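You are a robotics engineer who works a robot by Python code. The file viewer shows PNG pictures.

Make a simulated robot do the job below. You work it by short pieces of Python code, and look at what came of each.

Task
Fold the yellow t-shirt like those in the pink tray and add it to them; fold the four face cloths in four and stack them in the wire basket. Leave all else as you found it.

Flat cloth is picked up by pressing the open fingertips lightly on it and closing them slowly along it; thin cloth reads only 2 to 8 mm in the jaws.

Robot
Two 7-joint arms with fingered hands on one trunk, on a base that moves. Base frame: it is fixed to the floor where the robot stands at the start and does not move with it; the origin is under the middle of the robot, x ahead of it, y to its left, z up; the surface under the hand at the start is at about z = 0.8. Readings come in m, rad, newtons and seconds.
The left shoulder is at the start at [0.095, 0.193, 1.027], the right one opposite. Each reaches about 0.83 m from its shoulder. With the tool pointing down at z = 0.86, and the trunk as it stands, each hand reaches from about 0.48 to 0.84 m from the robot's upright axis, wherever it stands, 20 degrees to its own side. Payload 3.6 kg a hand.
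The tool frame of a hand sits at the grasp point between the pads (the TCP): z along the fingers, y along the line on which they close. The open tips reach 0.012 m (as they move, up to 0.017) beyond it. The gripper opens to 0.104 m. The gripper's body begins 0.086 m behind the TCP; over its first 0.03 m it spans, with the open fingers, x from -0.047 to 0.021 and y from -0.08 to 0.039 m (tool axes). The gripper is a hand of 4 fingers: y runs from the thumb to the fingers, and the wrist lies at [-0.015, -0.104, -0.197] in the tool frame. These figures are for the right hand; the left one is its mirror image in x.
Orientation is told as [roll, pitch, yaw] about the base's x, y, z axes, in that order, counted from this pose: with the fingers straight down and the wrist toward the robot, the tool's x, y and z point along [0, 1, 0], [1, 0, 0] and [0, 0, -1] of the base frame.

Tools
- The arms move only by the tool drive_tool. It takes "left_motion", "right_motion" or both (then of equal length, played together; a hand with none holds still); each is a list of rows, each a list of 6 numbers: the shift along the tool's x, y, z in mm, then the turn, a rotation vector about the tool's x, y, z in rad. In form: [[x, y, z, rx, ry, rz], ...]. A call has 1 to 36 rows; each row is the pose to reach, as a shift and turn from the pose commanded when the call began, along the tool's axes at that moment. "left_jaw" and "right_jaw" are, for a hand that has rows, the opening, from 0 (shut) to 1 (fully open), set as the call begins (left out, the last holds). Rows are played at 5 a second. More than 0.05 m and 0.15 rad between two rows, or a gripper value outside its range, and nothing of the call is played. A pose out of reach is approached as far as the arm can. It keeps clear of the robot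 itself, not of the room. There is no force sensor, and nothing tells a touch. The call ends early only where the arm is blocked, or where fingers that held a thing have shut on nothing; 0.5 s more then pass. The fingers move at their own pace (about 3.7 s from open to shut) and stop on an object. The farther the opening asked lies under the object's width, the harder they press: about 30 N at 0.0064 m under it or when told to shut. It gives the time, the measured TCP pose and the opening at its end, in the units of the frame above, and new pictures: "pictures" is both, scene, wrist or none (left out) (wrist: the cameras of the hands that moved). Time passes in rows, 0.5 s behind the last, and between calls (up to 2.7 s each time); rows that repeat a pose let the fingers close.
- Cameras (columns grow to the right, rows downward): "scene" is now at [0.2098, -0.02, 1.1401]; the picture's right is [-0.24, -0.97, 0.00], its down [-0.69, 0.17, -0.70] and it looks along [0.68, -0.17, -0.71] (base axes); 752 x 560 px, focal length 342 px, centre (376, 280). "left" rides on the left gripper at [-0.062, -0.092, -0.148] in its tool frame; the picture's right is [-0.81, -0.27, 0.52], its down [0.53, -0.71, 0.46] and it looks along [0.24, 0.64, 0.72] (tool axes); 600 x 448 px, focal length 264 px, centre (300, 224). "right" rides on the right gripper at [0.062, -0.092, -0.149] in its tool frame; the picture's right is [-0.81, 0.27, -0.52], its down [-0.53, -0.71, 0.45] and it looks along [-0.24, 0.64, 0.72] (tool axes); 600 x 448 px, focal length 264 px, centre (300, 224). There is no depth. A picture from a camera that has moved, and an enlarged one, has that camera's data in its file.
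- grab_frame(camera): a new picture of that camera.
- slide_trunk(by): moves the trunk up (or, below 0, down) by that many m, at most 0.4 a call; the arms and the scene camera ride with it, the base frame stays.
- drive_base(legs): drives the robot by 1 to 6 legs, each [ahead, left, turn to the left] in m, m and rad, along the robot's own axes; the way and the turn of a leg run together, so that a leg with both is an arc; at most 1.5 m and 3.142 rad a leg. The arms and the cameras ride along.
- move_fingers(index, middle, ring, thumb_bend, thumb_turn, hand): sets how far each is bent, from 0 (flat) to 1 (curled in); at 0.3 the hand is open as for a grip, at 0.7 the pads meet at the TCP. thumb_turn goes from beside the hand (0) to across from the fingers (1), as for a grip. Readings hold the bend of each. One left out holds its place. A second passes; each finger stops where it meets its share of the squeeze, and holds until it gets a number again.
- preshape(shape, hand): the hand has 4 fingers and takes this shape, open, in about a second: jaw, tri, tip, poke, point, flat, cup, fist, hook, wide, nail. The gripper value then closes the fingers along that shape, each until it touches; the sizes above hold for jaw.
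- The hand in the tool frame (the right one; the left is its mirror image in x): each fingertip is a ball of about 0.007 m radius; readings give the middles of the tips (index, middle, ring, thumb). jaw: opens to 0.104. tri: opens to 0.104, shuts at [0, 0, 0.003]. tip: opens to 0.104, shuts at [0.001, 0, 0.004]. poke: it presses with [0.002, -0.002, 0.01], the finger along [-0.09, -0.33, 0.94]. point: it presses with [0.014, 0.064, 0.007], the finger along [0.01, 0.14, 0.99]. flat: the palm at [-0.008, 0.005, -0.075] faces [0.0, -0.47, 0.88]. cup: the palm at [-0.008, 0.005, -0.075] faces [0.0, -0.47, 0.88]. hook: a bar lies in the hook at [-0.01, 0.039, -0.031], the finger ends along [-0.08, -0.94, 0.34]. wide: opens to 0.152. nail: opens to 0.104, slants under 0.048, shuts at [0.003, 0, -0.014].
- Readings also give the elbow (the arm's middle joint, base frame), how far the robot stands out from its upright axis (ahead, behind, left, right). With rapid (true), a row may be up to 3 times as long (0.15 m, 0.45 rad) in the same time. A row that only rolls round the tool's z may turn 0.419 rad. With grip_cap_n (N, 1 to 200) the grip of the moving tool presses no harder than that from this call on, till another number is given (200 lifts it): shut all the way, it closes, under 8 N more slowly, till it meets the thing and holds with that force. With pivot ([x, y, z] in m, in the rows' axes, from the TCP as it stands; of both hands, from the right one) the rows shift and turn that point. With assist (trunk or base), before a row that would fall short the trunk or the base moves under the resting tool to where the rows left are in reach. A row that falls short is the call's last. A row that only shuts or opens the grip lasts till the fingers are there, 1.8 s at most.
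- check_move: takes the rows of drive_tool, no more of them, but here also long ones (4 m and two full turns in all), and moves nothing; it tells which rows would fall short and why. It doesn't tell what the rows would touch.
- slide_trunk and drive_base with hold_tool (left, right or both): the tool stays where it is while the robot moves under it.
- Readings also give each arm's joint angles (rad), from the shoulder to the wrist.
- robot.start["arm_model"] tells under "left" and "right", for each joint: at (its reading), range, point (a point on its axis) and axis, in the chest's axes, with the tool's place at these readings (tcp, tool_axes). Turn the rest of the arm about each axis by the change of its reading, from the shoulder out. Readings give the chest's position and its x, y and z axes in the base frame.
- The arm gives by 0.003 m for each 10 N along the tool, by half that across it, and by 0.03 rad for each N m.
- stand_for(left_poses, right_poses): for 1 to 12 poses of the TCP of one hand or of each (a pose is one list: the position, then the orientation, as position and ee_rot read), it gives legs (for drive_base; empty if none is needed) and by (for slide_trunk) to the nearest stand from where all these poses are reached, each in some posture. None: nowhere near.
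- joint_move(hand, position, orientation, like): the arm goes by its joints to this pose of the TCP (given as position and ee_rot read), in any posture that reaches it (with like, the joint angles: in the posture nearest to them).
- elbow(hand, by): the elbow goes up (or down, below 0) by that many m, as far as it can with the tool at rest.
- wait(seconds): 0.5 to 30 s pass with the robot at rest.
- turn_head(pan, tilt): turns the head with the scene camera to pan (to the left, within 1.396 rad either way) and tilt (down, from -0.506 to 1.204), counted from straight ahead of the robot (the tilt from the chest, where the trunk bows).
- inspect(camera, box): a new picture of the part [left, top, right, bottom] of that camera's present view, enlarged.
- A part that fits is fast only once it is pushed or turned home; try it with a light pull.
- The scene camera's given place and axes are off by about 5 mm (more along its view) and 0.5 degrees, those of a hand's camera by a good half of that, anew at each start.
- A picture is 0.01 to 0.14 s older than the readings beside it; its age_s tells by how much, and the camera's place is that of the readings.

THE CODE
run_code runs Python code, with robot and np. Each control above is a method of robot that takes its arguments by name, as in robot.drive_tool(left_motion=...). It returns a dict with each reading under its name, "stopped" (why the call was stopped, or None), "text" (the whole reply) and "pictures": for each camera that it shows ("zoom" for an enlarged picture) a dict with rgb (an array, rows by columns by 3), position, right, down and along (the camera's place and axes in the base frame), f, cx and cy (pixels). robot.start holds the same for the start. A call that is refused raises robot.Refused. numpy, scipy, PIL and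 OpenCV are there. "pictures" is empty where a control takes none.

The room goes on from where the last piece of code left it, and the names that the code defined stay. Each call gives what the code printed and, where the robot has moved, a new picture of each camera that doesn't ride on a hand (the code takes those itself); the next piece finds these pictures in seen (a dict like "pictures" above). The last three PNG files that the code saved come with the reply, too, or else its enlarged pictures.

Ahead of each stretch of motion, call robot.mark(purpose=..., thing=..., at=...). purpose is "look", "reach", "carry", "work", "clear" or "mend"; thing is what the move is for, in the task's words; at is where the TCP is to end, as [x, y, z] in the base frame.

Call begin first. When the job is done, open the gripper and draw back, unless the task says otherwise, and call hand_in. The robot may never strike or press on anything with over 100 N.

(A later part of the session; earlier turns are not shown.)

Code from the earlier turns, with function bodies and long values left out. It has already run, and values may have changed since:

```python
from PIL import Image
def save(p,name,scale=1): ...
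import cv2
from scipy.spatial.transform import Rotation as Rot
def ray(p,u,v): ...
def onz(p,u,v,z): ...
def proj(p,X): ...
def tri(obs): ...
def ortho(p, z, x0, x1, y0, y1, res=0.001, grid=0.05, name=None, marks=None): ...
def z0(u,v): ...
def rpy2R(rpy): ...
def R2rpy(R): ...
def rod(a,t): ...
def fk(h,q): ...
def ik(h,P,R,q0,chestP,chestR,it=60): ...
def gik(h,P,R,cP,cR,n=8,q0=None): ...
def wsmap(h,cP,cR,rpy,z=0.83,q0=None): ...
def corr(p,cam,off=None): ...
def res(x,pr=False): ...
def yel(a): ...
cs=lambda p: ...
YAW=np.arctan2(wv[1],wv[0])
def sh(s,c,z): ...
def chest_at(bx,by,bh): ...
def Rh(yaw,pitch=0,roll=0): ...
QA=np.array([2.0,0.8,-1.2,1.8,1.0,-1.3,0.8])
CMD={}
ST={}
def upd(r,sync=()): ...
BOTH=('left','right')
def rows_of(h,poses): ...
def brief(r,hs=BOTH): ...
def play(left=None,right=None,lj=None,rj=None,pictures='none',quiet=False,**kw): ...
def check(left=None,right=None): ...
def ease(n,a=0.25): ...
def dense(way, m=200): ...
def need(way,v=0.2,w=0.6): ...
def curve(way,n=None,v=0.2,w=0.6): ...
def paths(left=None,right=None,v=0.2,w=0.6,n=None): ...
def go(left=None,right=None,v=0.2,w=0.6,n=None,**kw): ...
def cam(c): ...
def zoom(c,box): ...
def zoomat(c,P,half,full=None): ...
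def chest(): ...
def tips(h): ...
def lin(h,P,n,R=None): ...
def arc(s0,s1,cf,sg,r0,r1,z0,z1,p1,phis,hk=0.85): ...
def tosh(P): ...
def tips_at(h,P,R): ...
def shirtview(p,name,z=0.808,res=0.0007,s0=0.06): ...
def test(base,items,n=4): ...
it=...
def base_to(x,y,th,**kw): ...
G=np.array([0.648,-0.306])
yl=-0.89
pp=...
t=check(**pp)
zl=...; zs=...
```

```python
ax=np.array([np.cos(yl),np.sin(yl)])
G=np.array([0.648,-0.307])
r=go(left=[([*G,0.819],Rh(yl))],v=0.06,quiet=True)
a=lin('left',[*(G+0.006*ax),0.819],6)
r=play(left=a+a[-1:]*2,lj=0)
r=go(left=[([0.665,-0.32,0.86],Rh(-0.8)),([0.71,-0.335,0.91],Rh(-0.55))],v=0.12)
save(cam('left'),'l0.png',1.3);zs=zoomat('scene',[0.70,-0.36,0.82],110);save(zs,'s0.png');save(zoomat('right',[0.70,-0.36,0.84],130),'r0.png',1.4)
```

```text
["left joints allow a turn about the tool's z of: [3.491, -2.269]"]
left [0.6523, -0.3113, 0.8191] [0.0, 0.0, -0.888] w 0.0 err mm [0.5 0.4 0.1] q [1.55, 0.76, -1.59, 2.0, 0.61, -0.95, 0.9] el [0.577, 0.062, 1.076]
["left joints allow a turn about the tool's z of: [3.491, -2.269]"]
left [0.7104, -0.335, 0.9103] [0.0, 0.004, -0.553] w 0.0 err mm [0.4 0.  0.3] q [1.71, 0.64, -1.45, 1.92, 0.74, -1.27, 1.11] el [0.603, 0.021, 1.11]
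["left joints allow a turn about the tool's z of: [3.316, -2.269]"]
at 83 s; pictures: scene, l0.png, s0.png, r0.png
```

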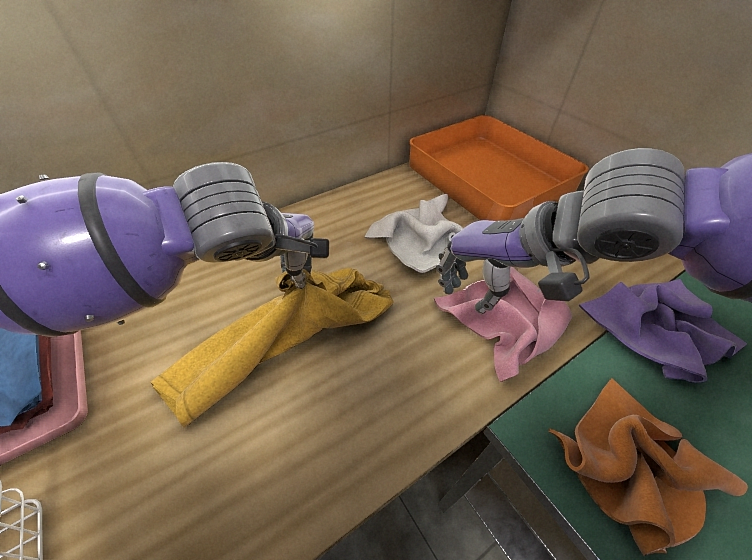

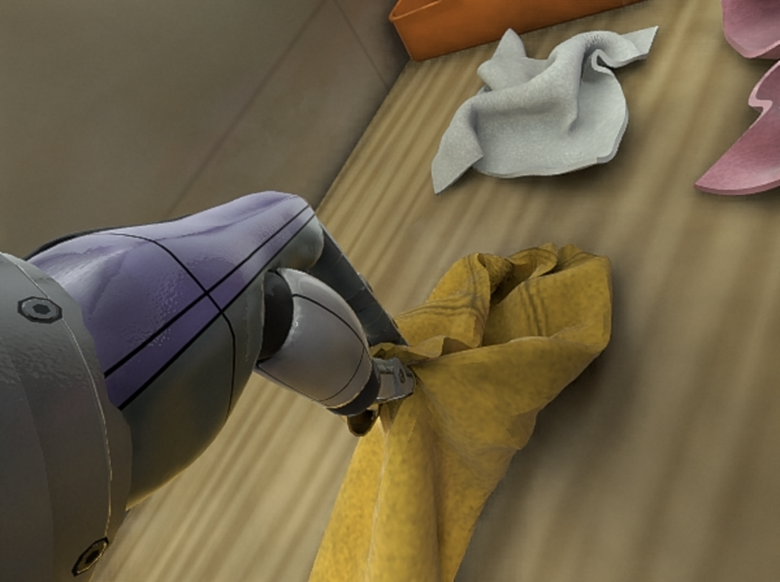

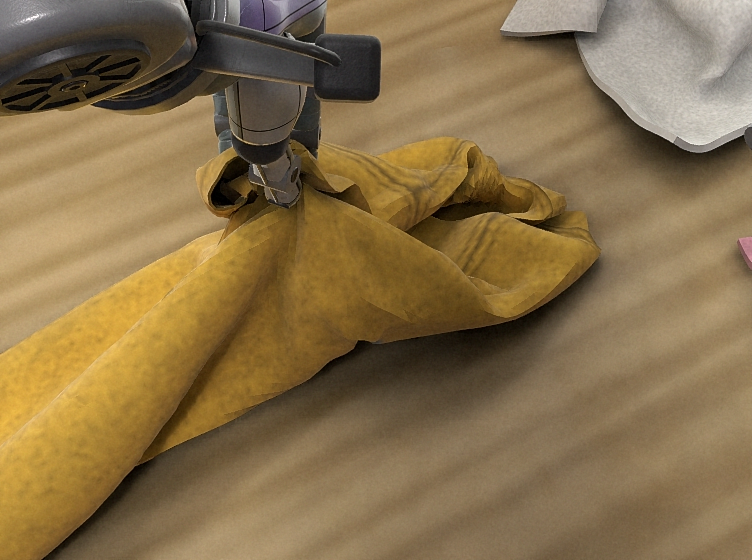

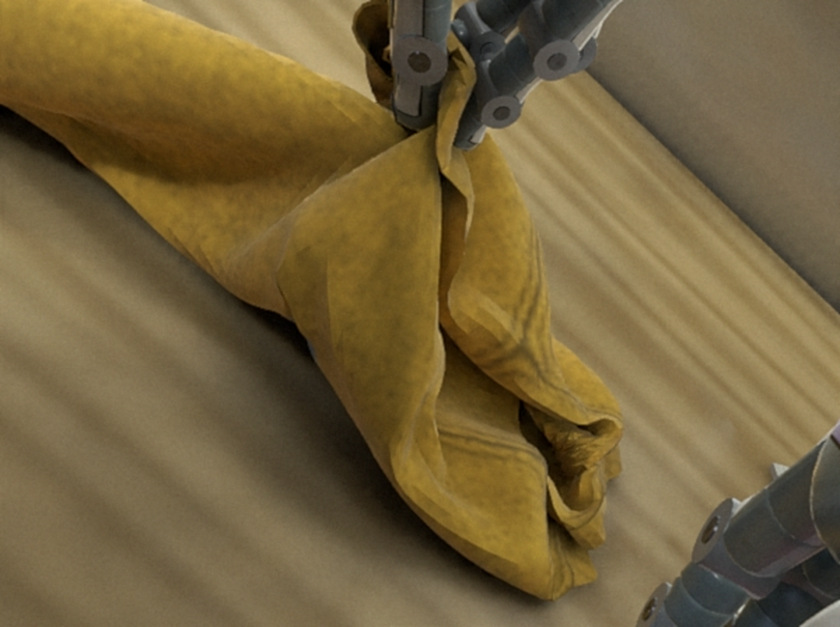

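```python
r=go(left=[([0.665,-0.325,0.875],Rh(-0.75)),([0.635,-0.315,0.845],Rh(-0.85)),([0.622,-0.312,0.826],Rh(yl))],v=0.12)
a=lin('left',[0.622,-0.312,0.830],6)
a+=curve([a[-1],([0.625,-0.305,0.89],Rh(yl))],4)
r=play(left=a,lj=0.33)
save(cam('left'),'l0.png',1.3);zs=zoomat('scene',[0.68,-0.33,0.82],140);save(zs,'s0.png',1.3);zr=zoomat('right',[0.68,-0.34,0.82],130);save(zr,'r0.png',1.4)
```

```text
left [0.6216, -0.3121, 0.826] [-0.002, -0.002, -0.894] w 0.0 err mm [-0.4 -0.1  0. ] q [1.53, 0.76, -1.59, 2.1, 0.55, -1.02, 0.97] el [0.575, 0.064, 1.073]
["left joints allow a turn about the tool's z of: [3.665, -2.094]"]
left [0.6248, -0.3048, 0.8903] [-0.002, -0.002, -0.892] w 0.0343 err mm [-0.2  0.2  0.3] q [1.67, 0.82, -1.54, 2.22, 0.72, -1.11, 0.95] el [0.583, 0.075, 1.108]
["left joints allow a turn about the tool's z of: [3.665, -2.094]"]
at 89 s; pictures: scene, l0.png, s0.png, r0.png
```

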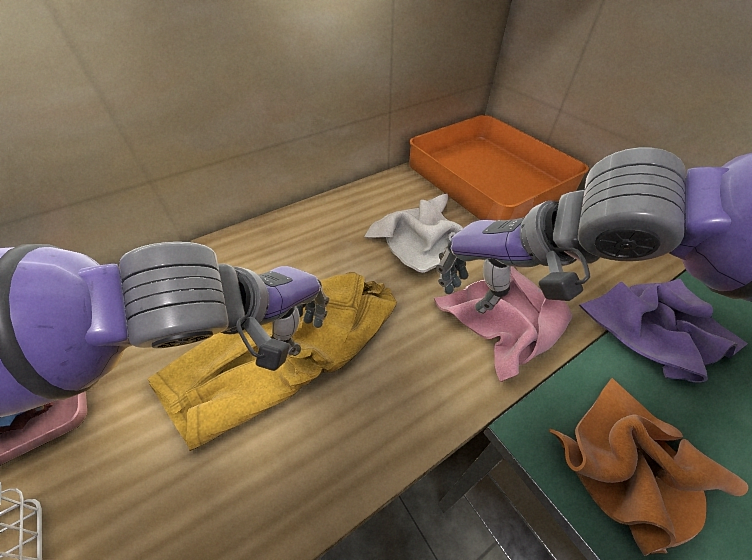

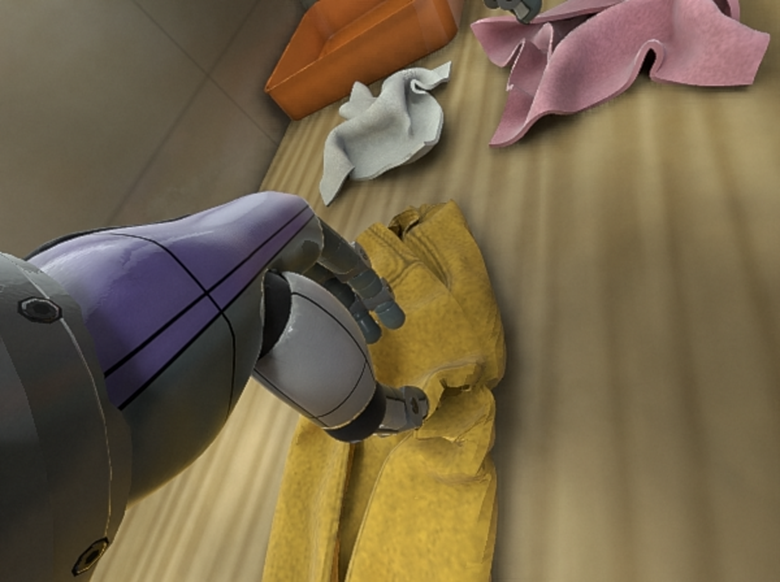

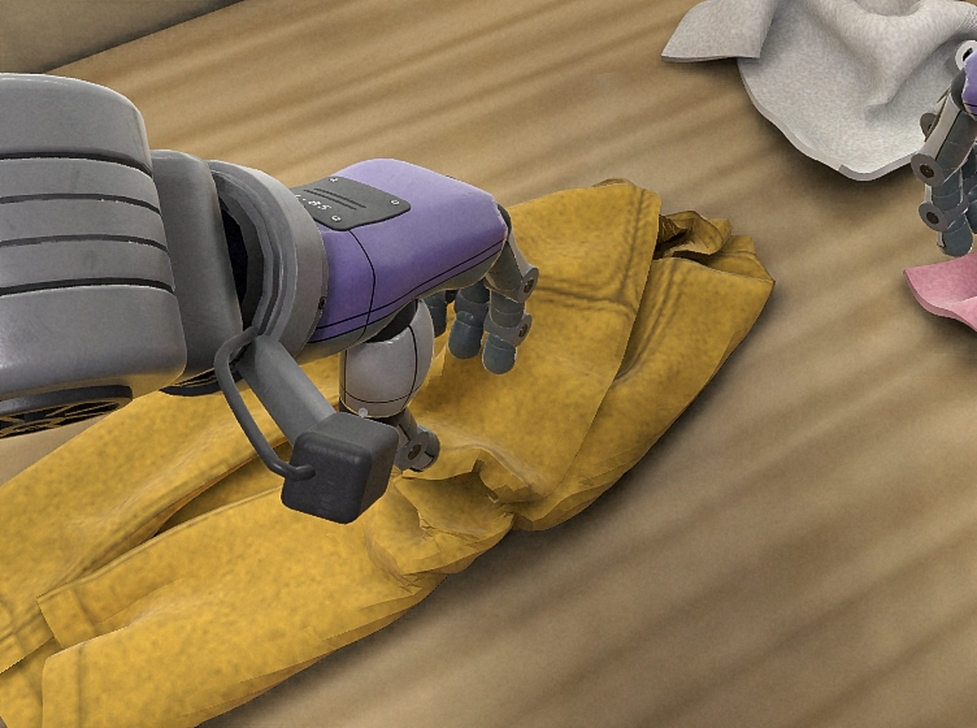

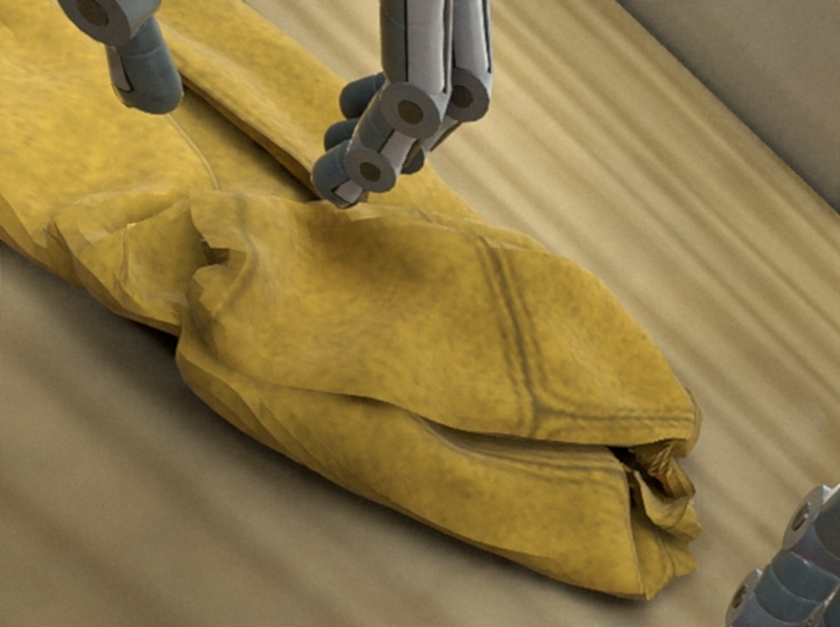

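```python
zs=zoomat('scene',[0.635,-0.32,0.83],45);save(zs,'s0.png',1.2)
zr=zoomat('right',[0.635,-0.32,0.83],50);save(zr,'r0.png',1.5)
zl=zoomat('left',[0.635,-0.32,0.83],70);save(zl,'l0.png',1.5)
```

```text
at 89 s; pictures: s0.png, r0.png, l0.png
```

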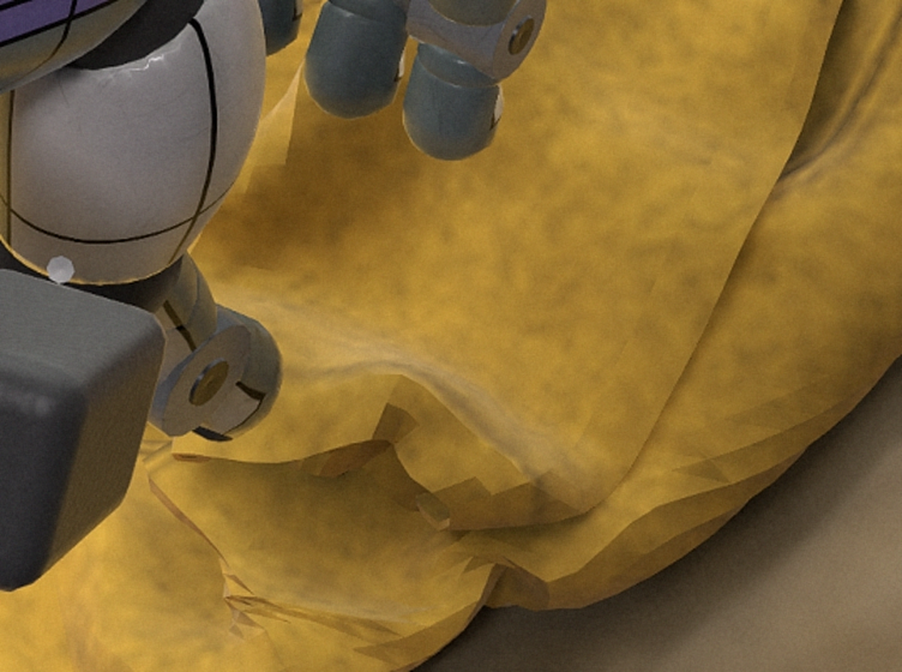

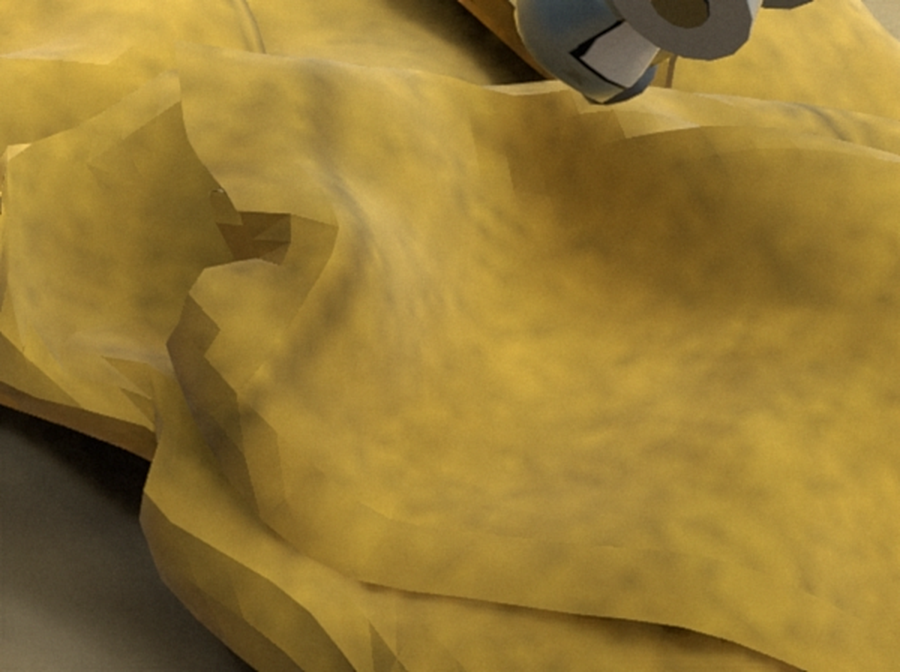

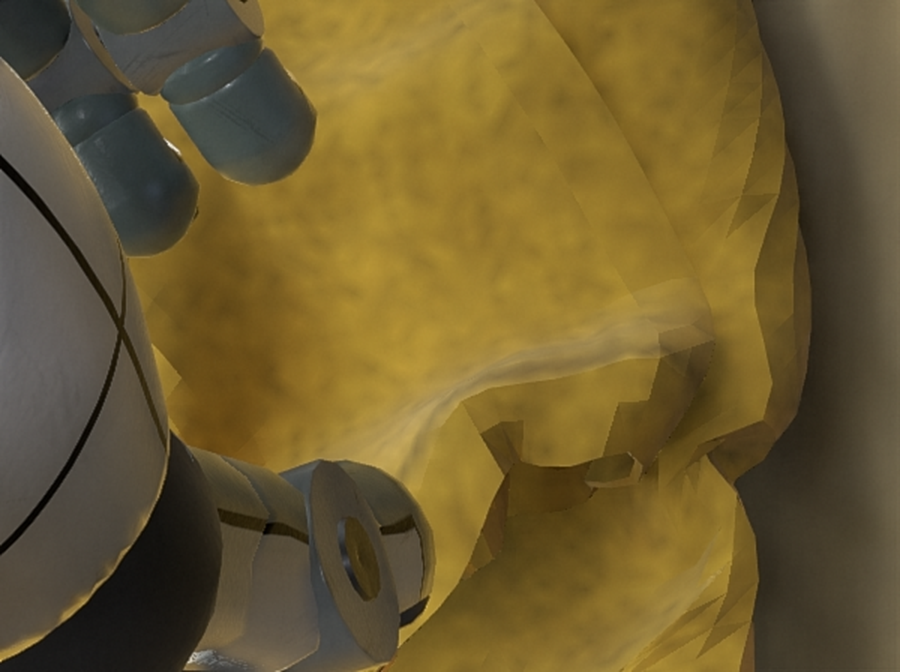

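```python
print(tri([(zs,403/1.2,373/1.2),(zl,465/1.5,402/1.5),(zr,340/1.5,227/1.5)]))
print(tri([(zs,393/1.2,441/1.2),(zl,510/1.5,472/1.5)]))
print(tri([(zs,174/1.2,453/1.2),(zr,182/1.5,75/1.5)]))
print(tri([(zs,228/1.2,597/1.2),(zr,10/1.5,150/1.5)]))
print(tri([(zs,450/1.2,528/1.2),(zl,640/1.5,482/1.5),(zr,167/1.5,345/1.5)]))
def hmap(ps,x0,x1,y0,y1,z0=0.798,z1=0.86,res=0.0005,dz=0.001,sig=6,name=None):
    zs_=np.arange(z0,z1,dz);sc=[]
    gs=[]
    for p in ps:
        q=dict(p);g=np.log(p['rgb'].astype(np.float32).mean(2)+8);q['rgb']=g;gs.append(q)
    for z in zs_:
        ims=[]
        for q in gs:
            a=ortho(q,z,x0,x1,y0,y1,res=res,grid=0);m=cv2.erode((a>1).astype(np.uint8),np.ones((9,9)))
            a=cv2.GaussianBlur(a,(0,0),1.2)-cv2.GaussianBlur(a,(0,0),4);a=a/np.sqrt(cv2.GaussianBlur(a*a,(0,0),sig)+1e-6)*m
            ims.append(a)
        pr=[cv2.GaussianBlur(ims[i]*ims[j],(0,0),sig) for i in range(len(ims)) for j in range(i)]
        sc.append(np.sum(np.maximum(pr,0)**2,0))
    sc=np.array(sc);k=sc.argmax(0);Z=zs_[k];conf=np.sqrt(sc.max(0))
    if name:
        col=cv2.applyColorMap(((Z-z0)/(z1-z0)*255).astype(np.uint8),cv2.COLORMAP_TURBO)[...,::-1].copy();col[conf<0.45]=0
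        H,W=Z.shape;st=int(0.02/res)
        for i in range(st//2,H,st):
            for j in range(st//2,W,st):
                if conf[i,j]>0.45: cv2.putText(col,'%d'%round((Z[i,j]-0.8)*1000),(j-8,i+4),0,0.4,(255,255,255),1)
        xs=x1-(np.arange(H)+.5)*res;ys=y1-(np.arange(W)+.5)*res
        X=np.stack([np.repeat(xs[:,None],W,1),np.repeat(ys[None],H,0),cv2.medianBlur(np.where(conf>0.45,Z,np.median(Z[conf>0.45])).astype(np.float32),5)],-1)
        o=ortho(ps[0],float(np.median(Z[conf>0.45])),x0,x1,y0,y1,res=res,grid=0.02)
        Image.fromarray(np.hstack([o,col])).save(name)
    return Z,conf
A_=[zoomat('scene',[0.66,-0.35,0.83],75),zoomat('right',[0.66,-0.35,0.83],90),zoomat('left',[0.66,-0.35,0.83],150)]
Z,cf=hmap(A_,0.57,0.77,-0.48,-0.24,res=0.0004,sig=7,name='o0.png')
```

```text
(array([ 0.62524632, -0.30998085,  0.84235105]), [0.0009, 0.0008, 0.0001])
(array([ 0.62566946, -0.30564319,  0.82438715]), [0.0007, 0.0007])
(array([ 0.63383659, -0.27521805,  0.83093397]), [0.0013, 0.0013])
(array([ 0.61164222, -0.27548081,  0.82533974]), [0.0005, 0.0005])
(array([ 0.60621668, -0.30781352,  0.8280344 ]), [0.0011, 0.001, 0.0002])
at 89 s; pictures: o0.png
```

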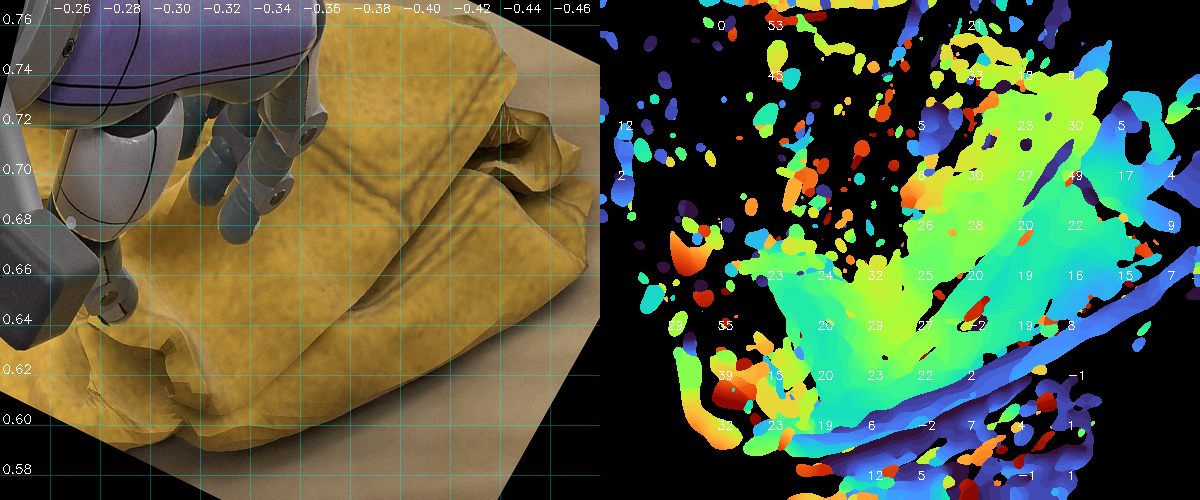

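```python
robot.mark(purpose='mend', thing='far sleeve of the yellow t-shirt', at=[0.623,-0.311,0.837])
G=np.array([0.623,-0.311]);yl=-0.8
r=go(left=[([*G,0.86],Rh(yl)),([*G,0.837],Rh(yl))],v=0.08,lj=0.25,quiet=True)
r=play(left=[CMD['left']]*6,lj=0,quiet=True)
r=go(left=[([0.63,-0.315,0.868],Rh(yl))],v=0.08)
zs=zoomat('scene',[0.64,-0.33,0.83],90);save(zs,'s0.png');zr=zoomat('right',[0.64,-0.33,0.84],90);save(zr,'r0.png',1.4)
```

```text
["left joints allow a turn about the tool's z of: [3.84, -1.92]"]
["left joints allow a turn about the tool's z of: [3.84, -1.92]"]
left [0.6305, -0.3149, 0.8685] [-0.003, 0.0, -0.803] w 0.0 err mm [0.5 0.1 0.5] q [1.61, 0.76, -1.54, 2.16, 0.63, -1.15, 1.04] el [0.584, 0.059, 1.091]
["left joints allow a turn about the tool's z of: [3.84, -1.92]"]
at 95 s; pictures: scene, s0.png, r0.png
```

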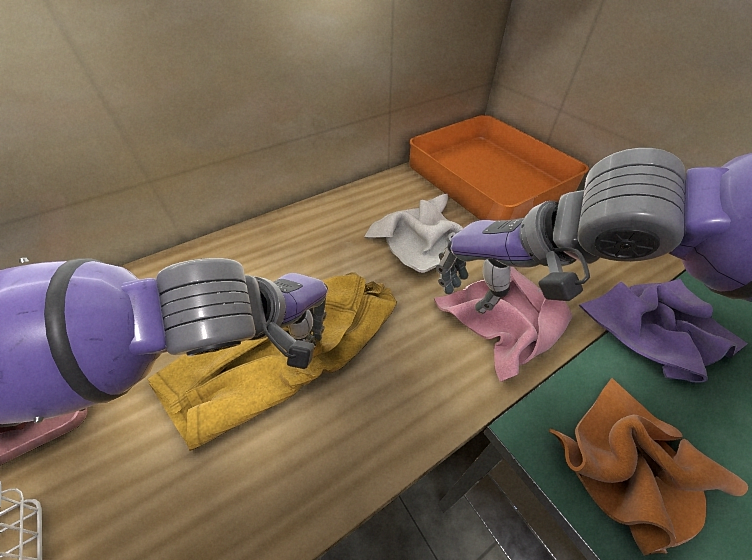

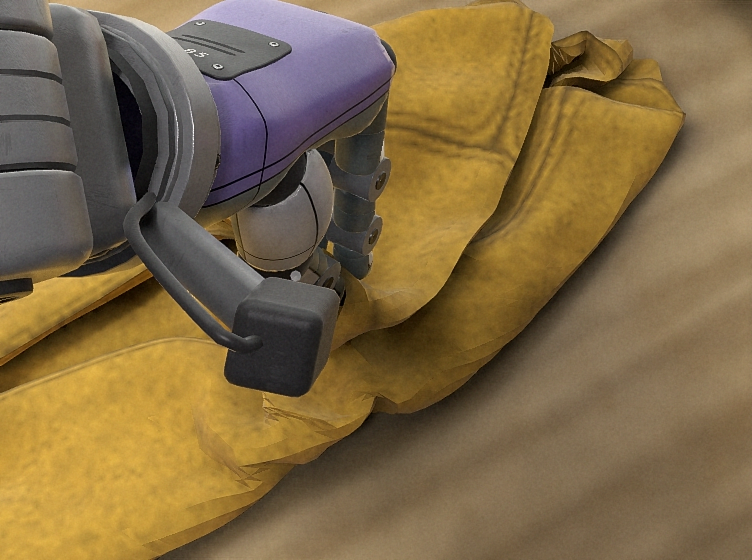

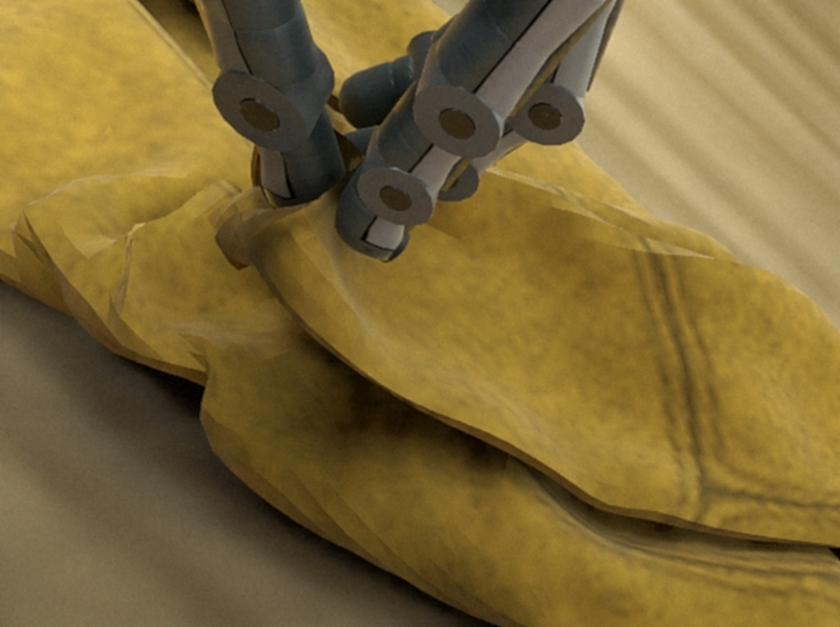

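```python
robot.mark(purpose='mend', thing='far sleeve of the yellow t-shirt', at=[0.89,-0.35,0.85])
pp=paths(left=[([0.68,-0.335,0.925],Rh(-0.6)),([0.77,-0.35,0.945],Rh(-0.3)),([0.85,-0.352,0.905],Rh(-0.1,-0.1)),([0.89,-0.35,0.85],Rh(0.0,-0.1))],v=0.15)
t=check(**pp)
if 'short' not in t:
    r=play(**pp)
    zs=zoomat('scene',[0.72,-0.33,0.82],150);save(zs,'s0.png',1.3);zr=zoomat('right',[0.72,-0.35,0.82],130);save(zr,'r0.png',1.4)
```

```text
check: every row is in reach
left fingertips at the last pose, as now bent (base frame): [[0.894, -0.355, 0.847], [0.891, -0.338, 0.846], [0.89, -0.322, 0.85], [0.881, -0.35, 0.845]]
left [0.8906, -0.3507, 0.8499] [-0.002, -0.098, -0.003] w 0.0 err mm [ 0.6 -0.7 -0.1] q [1.69, 0.24, -1.46, 0.98, 0.56, -1.1, 1.29] el [0.604, -0.103, 1.091]
["left joints allow a turn about the tool's z of: [0.873, -0.524]"]
at 98 s; pictures: scene, s0.png, r0.png
```

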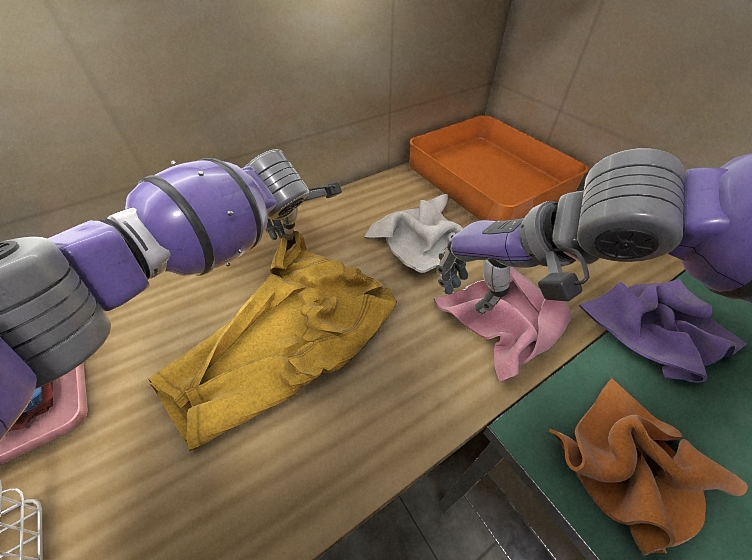

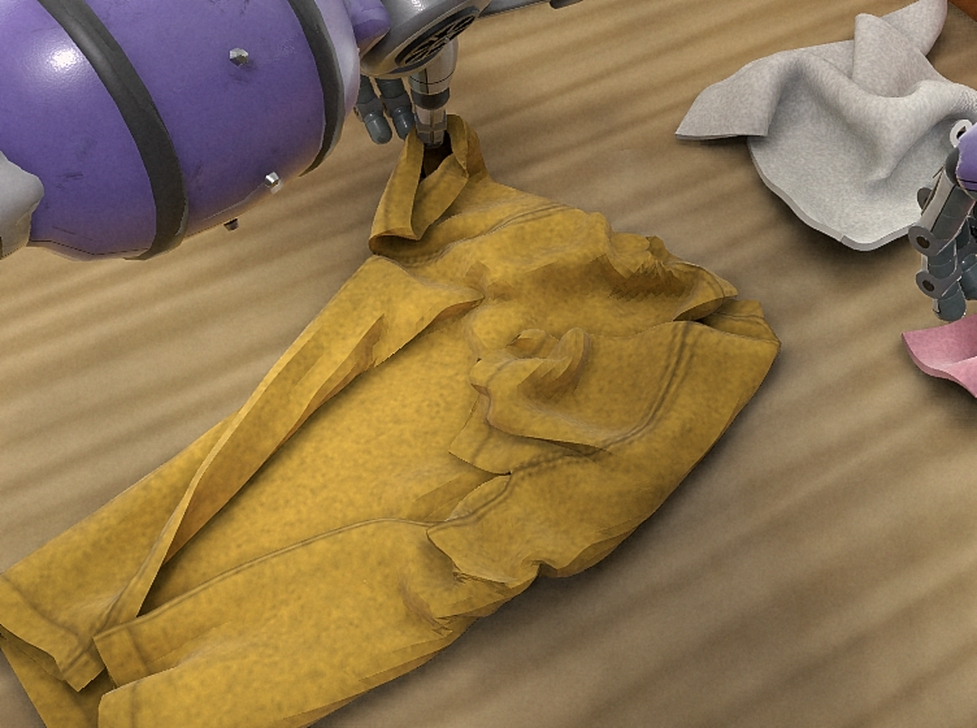

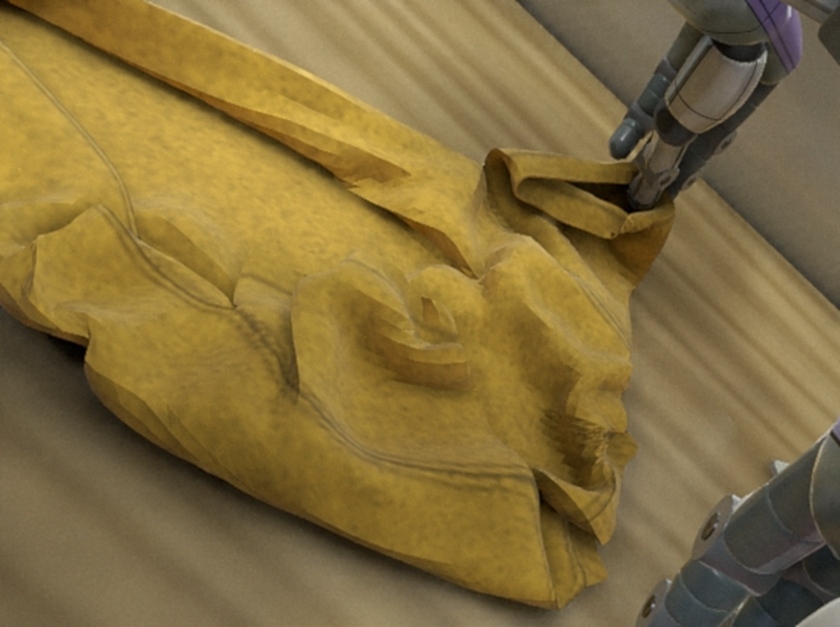

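```python
A_=[zoomat('scene',[0.71,-0.36,0.82],60),zoomat('right',[0.71,-0.36,0.82],75)]
Z,cf=hmap(A_,0.62,0.82,-0.46,-0.26,res=0.0003,sig=8,name='o0.png')
save(A_[0],'s0.png',1.2);save(A_[1],'r0.png',1.5)
```

```text
at 98 s; pictures: o0.png, s0.png, r0.png
```

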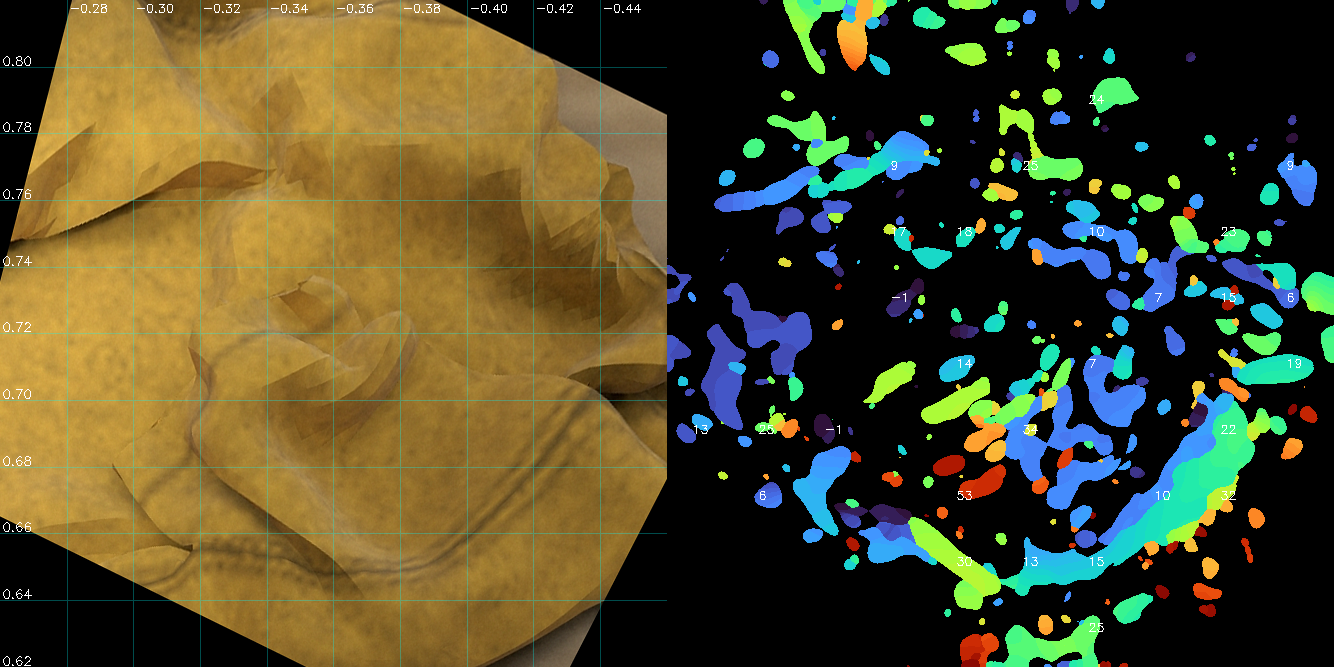

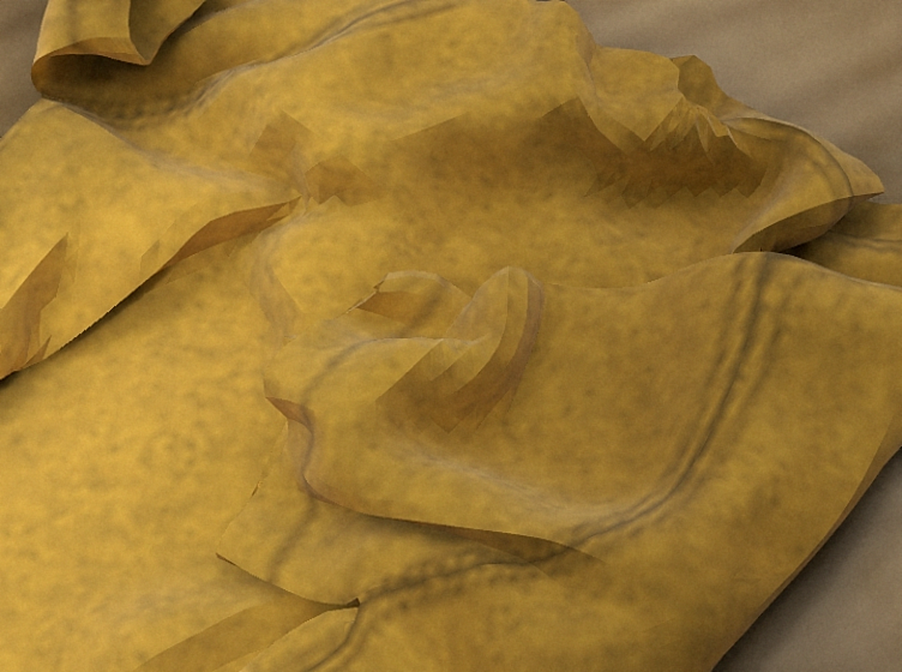

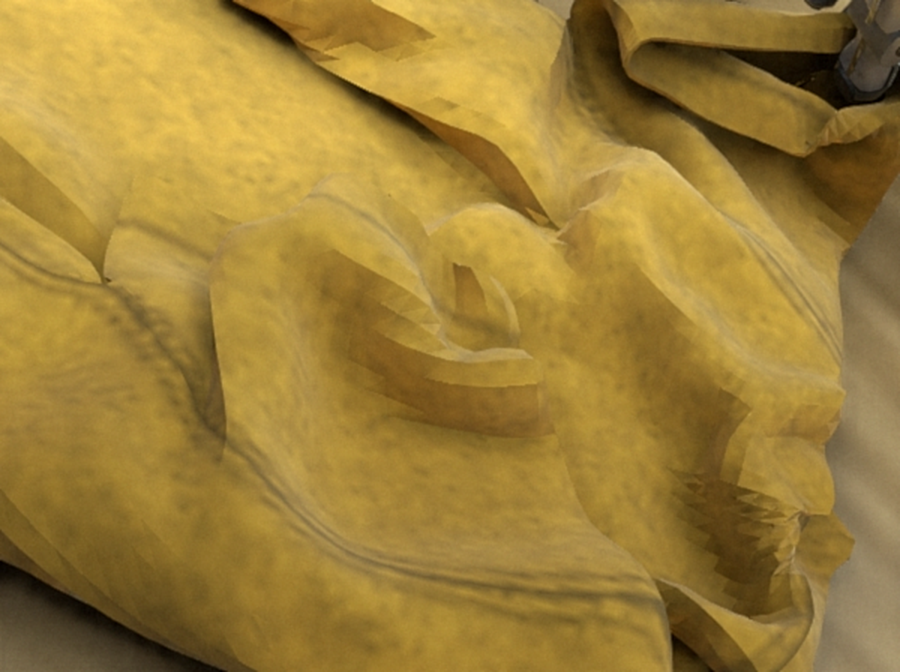

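```python
for a,b in [((385,275),(470,265)),((510,268),(535,370)),((444,338),(440,340)),((357,600),(105,280)),((302,200),(555,230)),((380,403),(325,290))]:
    X,e=tri([(A_[0],a[0]/1.2,a[1]/1.2),(A_[1],b[0]/1.5,b[1]/1.5)]);print(X.round(3),tosh(X),e)
pp=paths(right=[([0.66,-0.41,0.90],Rh(0.5)),([0.708,-0.355,0.86],Rh(0.55)),([0.708,-0.355,0.826],Rh(0.55))])
t=check(**pp)
```

```text
[ 0.725 -0.35   0.829] [0.342 0.039 0.829] [0.0024, 0.0024]
[ 0.717 -0.378  0.827] [0.368 0.026 0.827] [0.0012, 0.0012]
[ 0.71  -0.358  0.819] [0.347 0.024 0.819] [0.0015, 0.0015]
[ 0.655 -0.317  0.818] [ 0.296 -0.023  0.818] [0.0008, 0.0008]
[ 0.769 -0.343  0.815] [0.343 0.084 0.815] [0.0006, 0.0006]
[ 0.696 -0.338  0.821] [0.324 0.013 0.821] [0.0032, 0.0032]
check: every row is in reach
right fingertips at the last pose, as now bent (base frame): [[0.725, -0.338, 0.822], [0.734, -0.352, 0.822], [0.744, -0.366, 0.826], [0.687, -0.368, 0.823]]
at 98 s; pictures: scene
```

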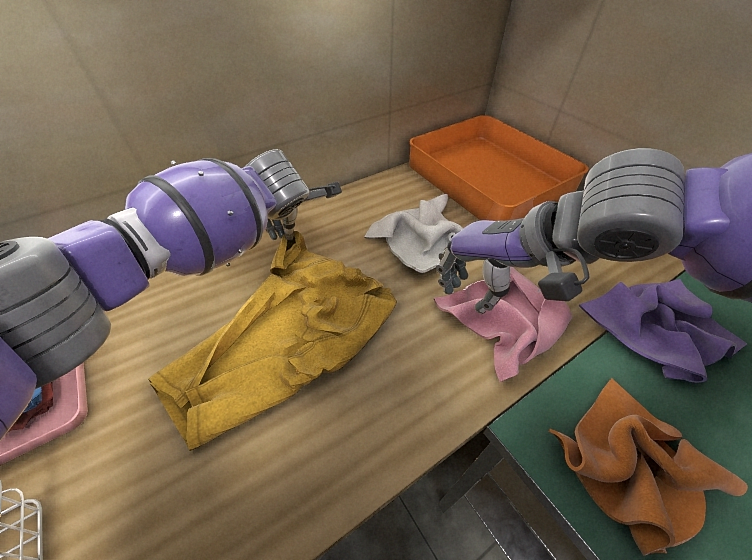

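```python
robot.mark(purpose='mend', thing='near sleeve of the yellow t-shirt', at=[0.718,-0.364,0.827])
G=np.array([0.716,-0.366]);yr=0.4;ax=np.array([np.cos(yr),np.sin(yr)])
r=go(right=[([0.67,-0.41,0.89],Rh(yr,-.1)),([*G,0.855],Rh(yr,-.12)),([*G,0.827],Rh(yr,-.12))],v=0.14,rj=0.26,quiet=True)
b=lin('right',[*(G+0.009*ax),0.827],5)
r=play(right=b+b[-1:]*2,rj=0,quiet=True)
r=go(right=[([0.712,-0.368,0.865],Rh(yr,-.1))],v=0.08)
zs=zoomat('scene',[0.72,-0.35,0.83],90);save(zs,'s0.png');save(cam('right'),'r0.png',1.4);save(cam('left'),'l0.png',1.4)
```

```text
["right joints allow a turn about the tool's z of: [1.222, -0.349]"]
["right joints allow a turn about the tool's z of: [1.047, -0.349]"]
right [0.712, -0.3693, 0.8647] [-0.002, -0.105, 0.4] w 0.0 err mm [ 0.  -1.3 -0.3] q [1.67, 0.55, -1.55, 1.74, 0.78, -0.82, 0.69] el [0.402, -0.636, 1.092]
["right joints allow a turn about the tool's z of: [0.873, -1.571]"]
at 105 s; pictures: scene, s0.png, r0.png, l0.png
```

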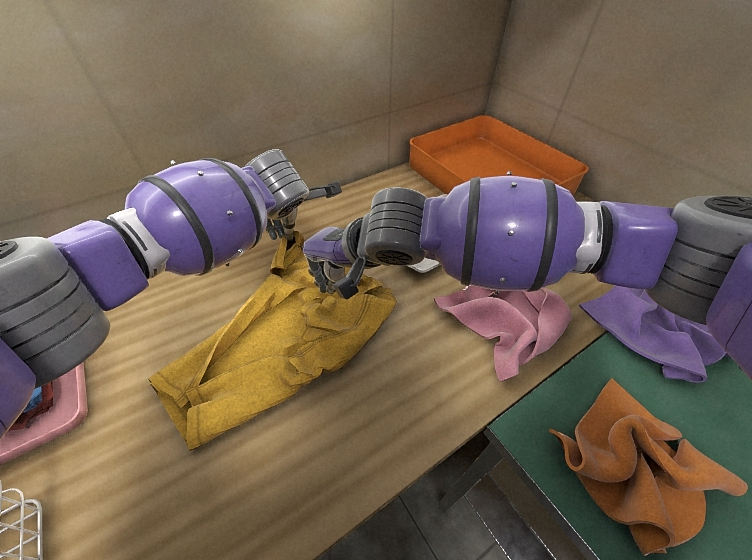

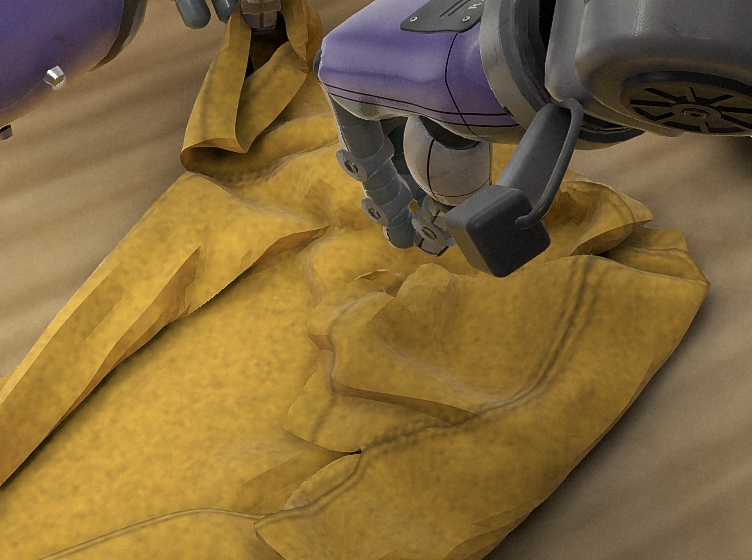

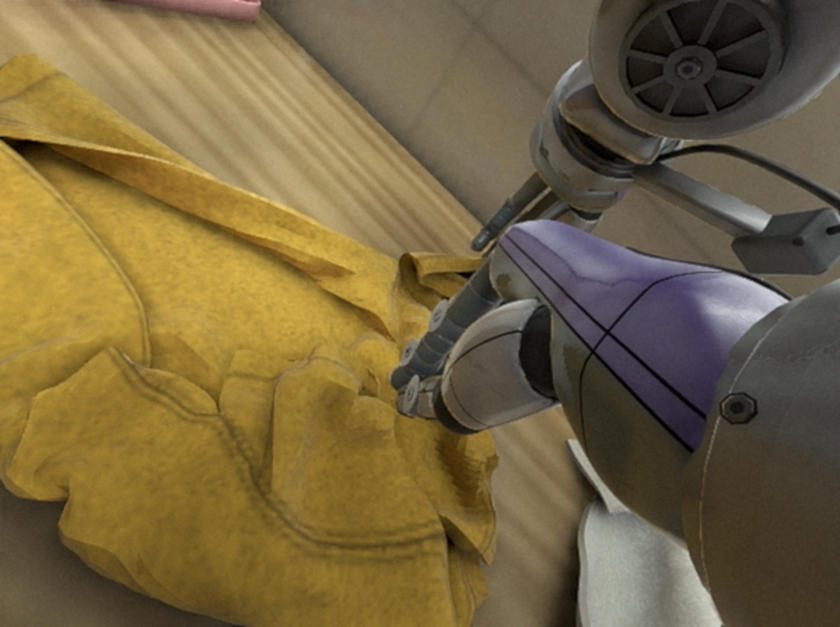

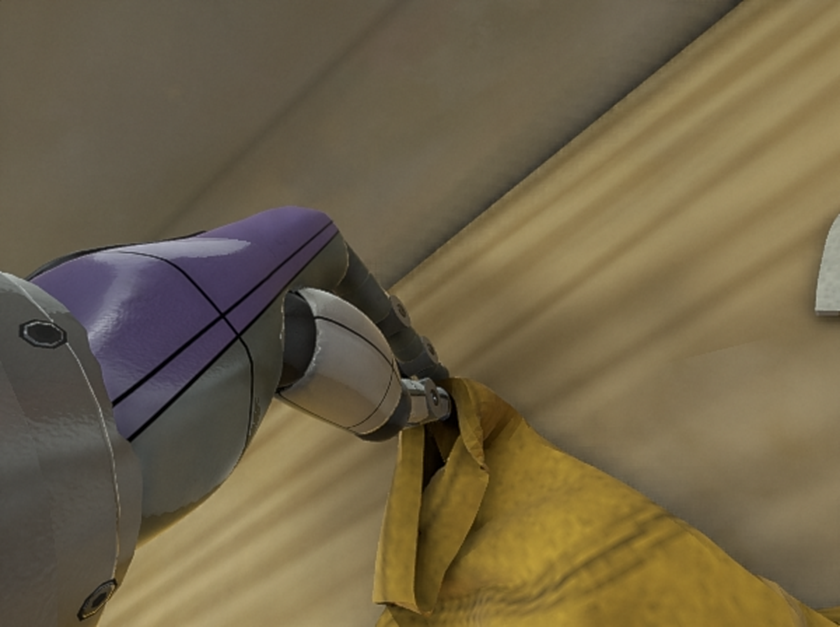

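```python
A_=[zoomat('scene',[0.71,-0.36,0.82],45),zoomat('right',[0.71,-0.36,0.82],90)]
Z,cf=hmap(A_,0.66,0.78,-0.42,-0.30,z1=0.84,res=0.0002,sig=10,name='o0.png')
save(A_[0],'s0.png',1.2);save(A_[1],'r0.png',1.5)
```

```text
at 108 s; pictures: o0.png, s0.png, r0.png
```

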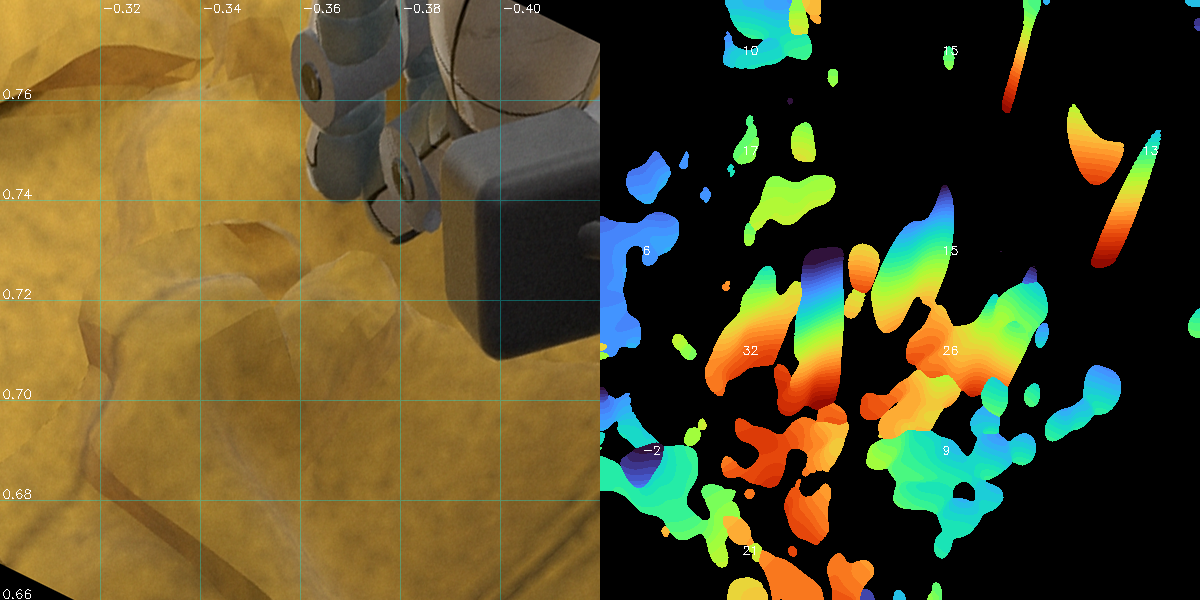

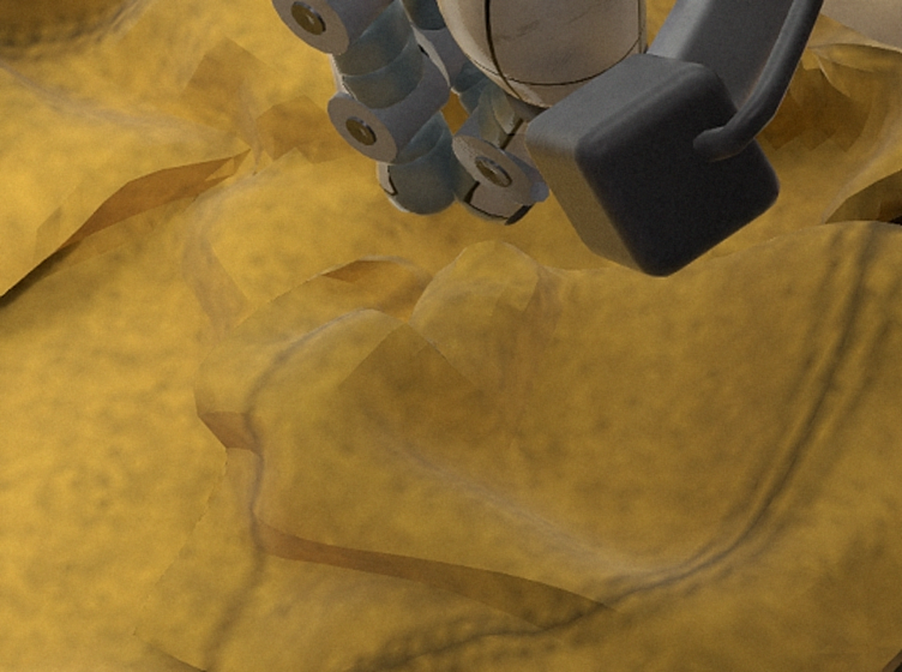

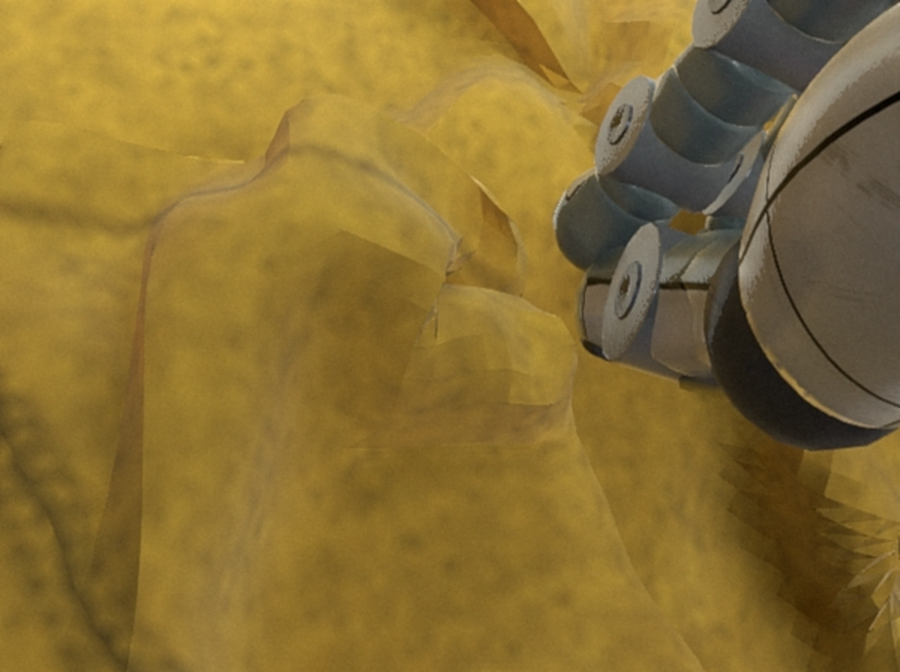

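```python
G=np.array([0.714,-0.367]);yr=0.35;ax=np.array([np.cos(yr),np.sin(yr)])
b=curve([CMD['right'],([*G,0.85],Rh(yr,-.05))],4)+curve([([*G,0.85],Rh(yr,-.05)),([*G,0.8195],Rh(yr,-.03))],4)
r=play(right=b,rj=0.33,quiet=True)
b=lin('right',[*(G+0.012*ax),0.8195],6)
r=play(right=b+b[-1:]*2,rj=0,quiet=True)
r=go(right=[([0.712,-0.368,0.858],Rh(yr,-.03))],v=0.08)
zs=zoomat('scene',[0.72,-0.35,0.83],90);save(zs,'s0.png');save(cam('right'),'r0.png',1.4)
```

```text
["right joints allow a turn about the tool's z of: [1.222, -1.222]"]
["right joints allow a turn about the tool's z of: [1.047, -1.222]"]
right [0.7115, -0.3686, 0.8578] [-0.002, -0.026, 0.349] w 0.0 err mm [-0.5 -0.6 -0.2] q [1.68, 0.5, -1.55, 1.69, 0.83, -0.91, 0.71] el [0.413, -0.625, 1.093]
["right joints allow a turn about the tool's z of: [0.873, -1.396]"]
at 115 s; pictures: scene, s0.png, r0.png
```

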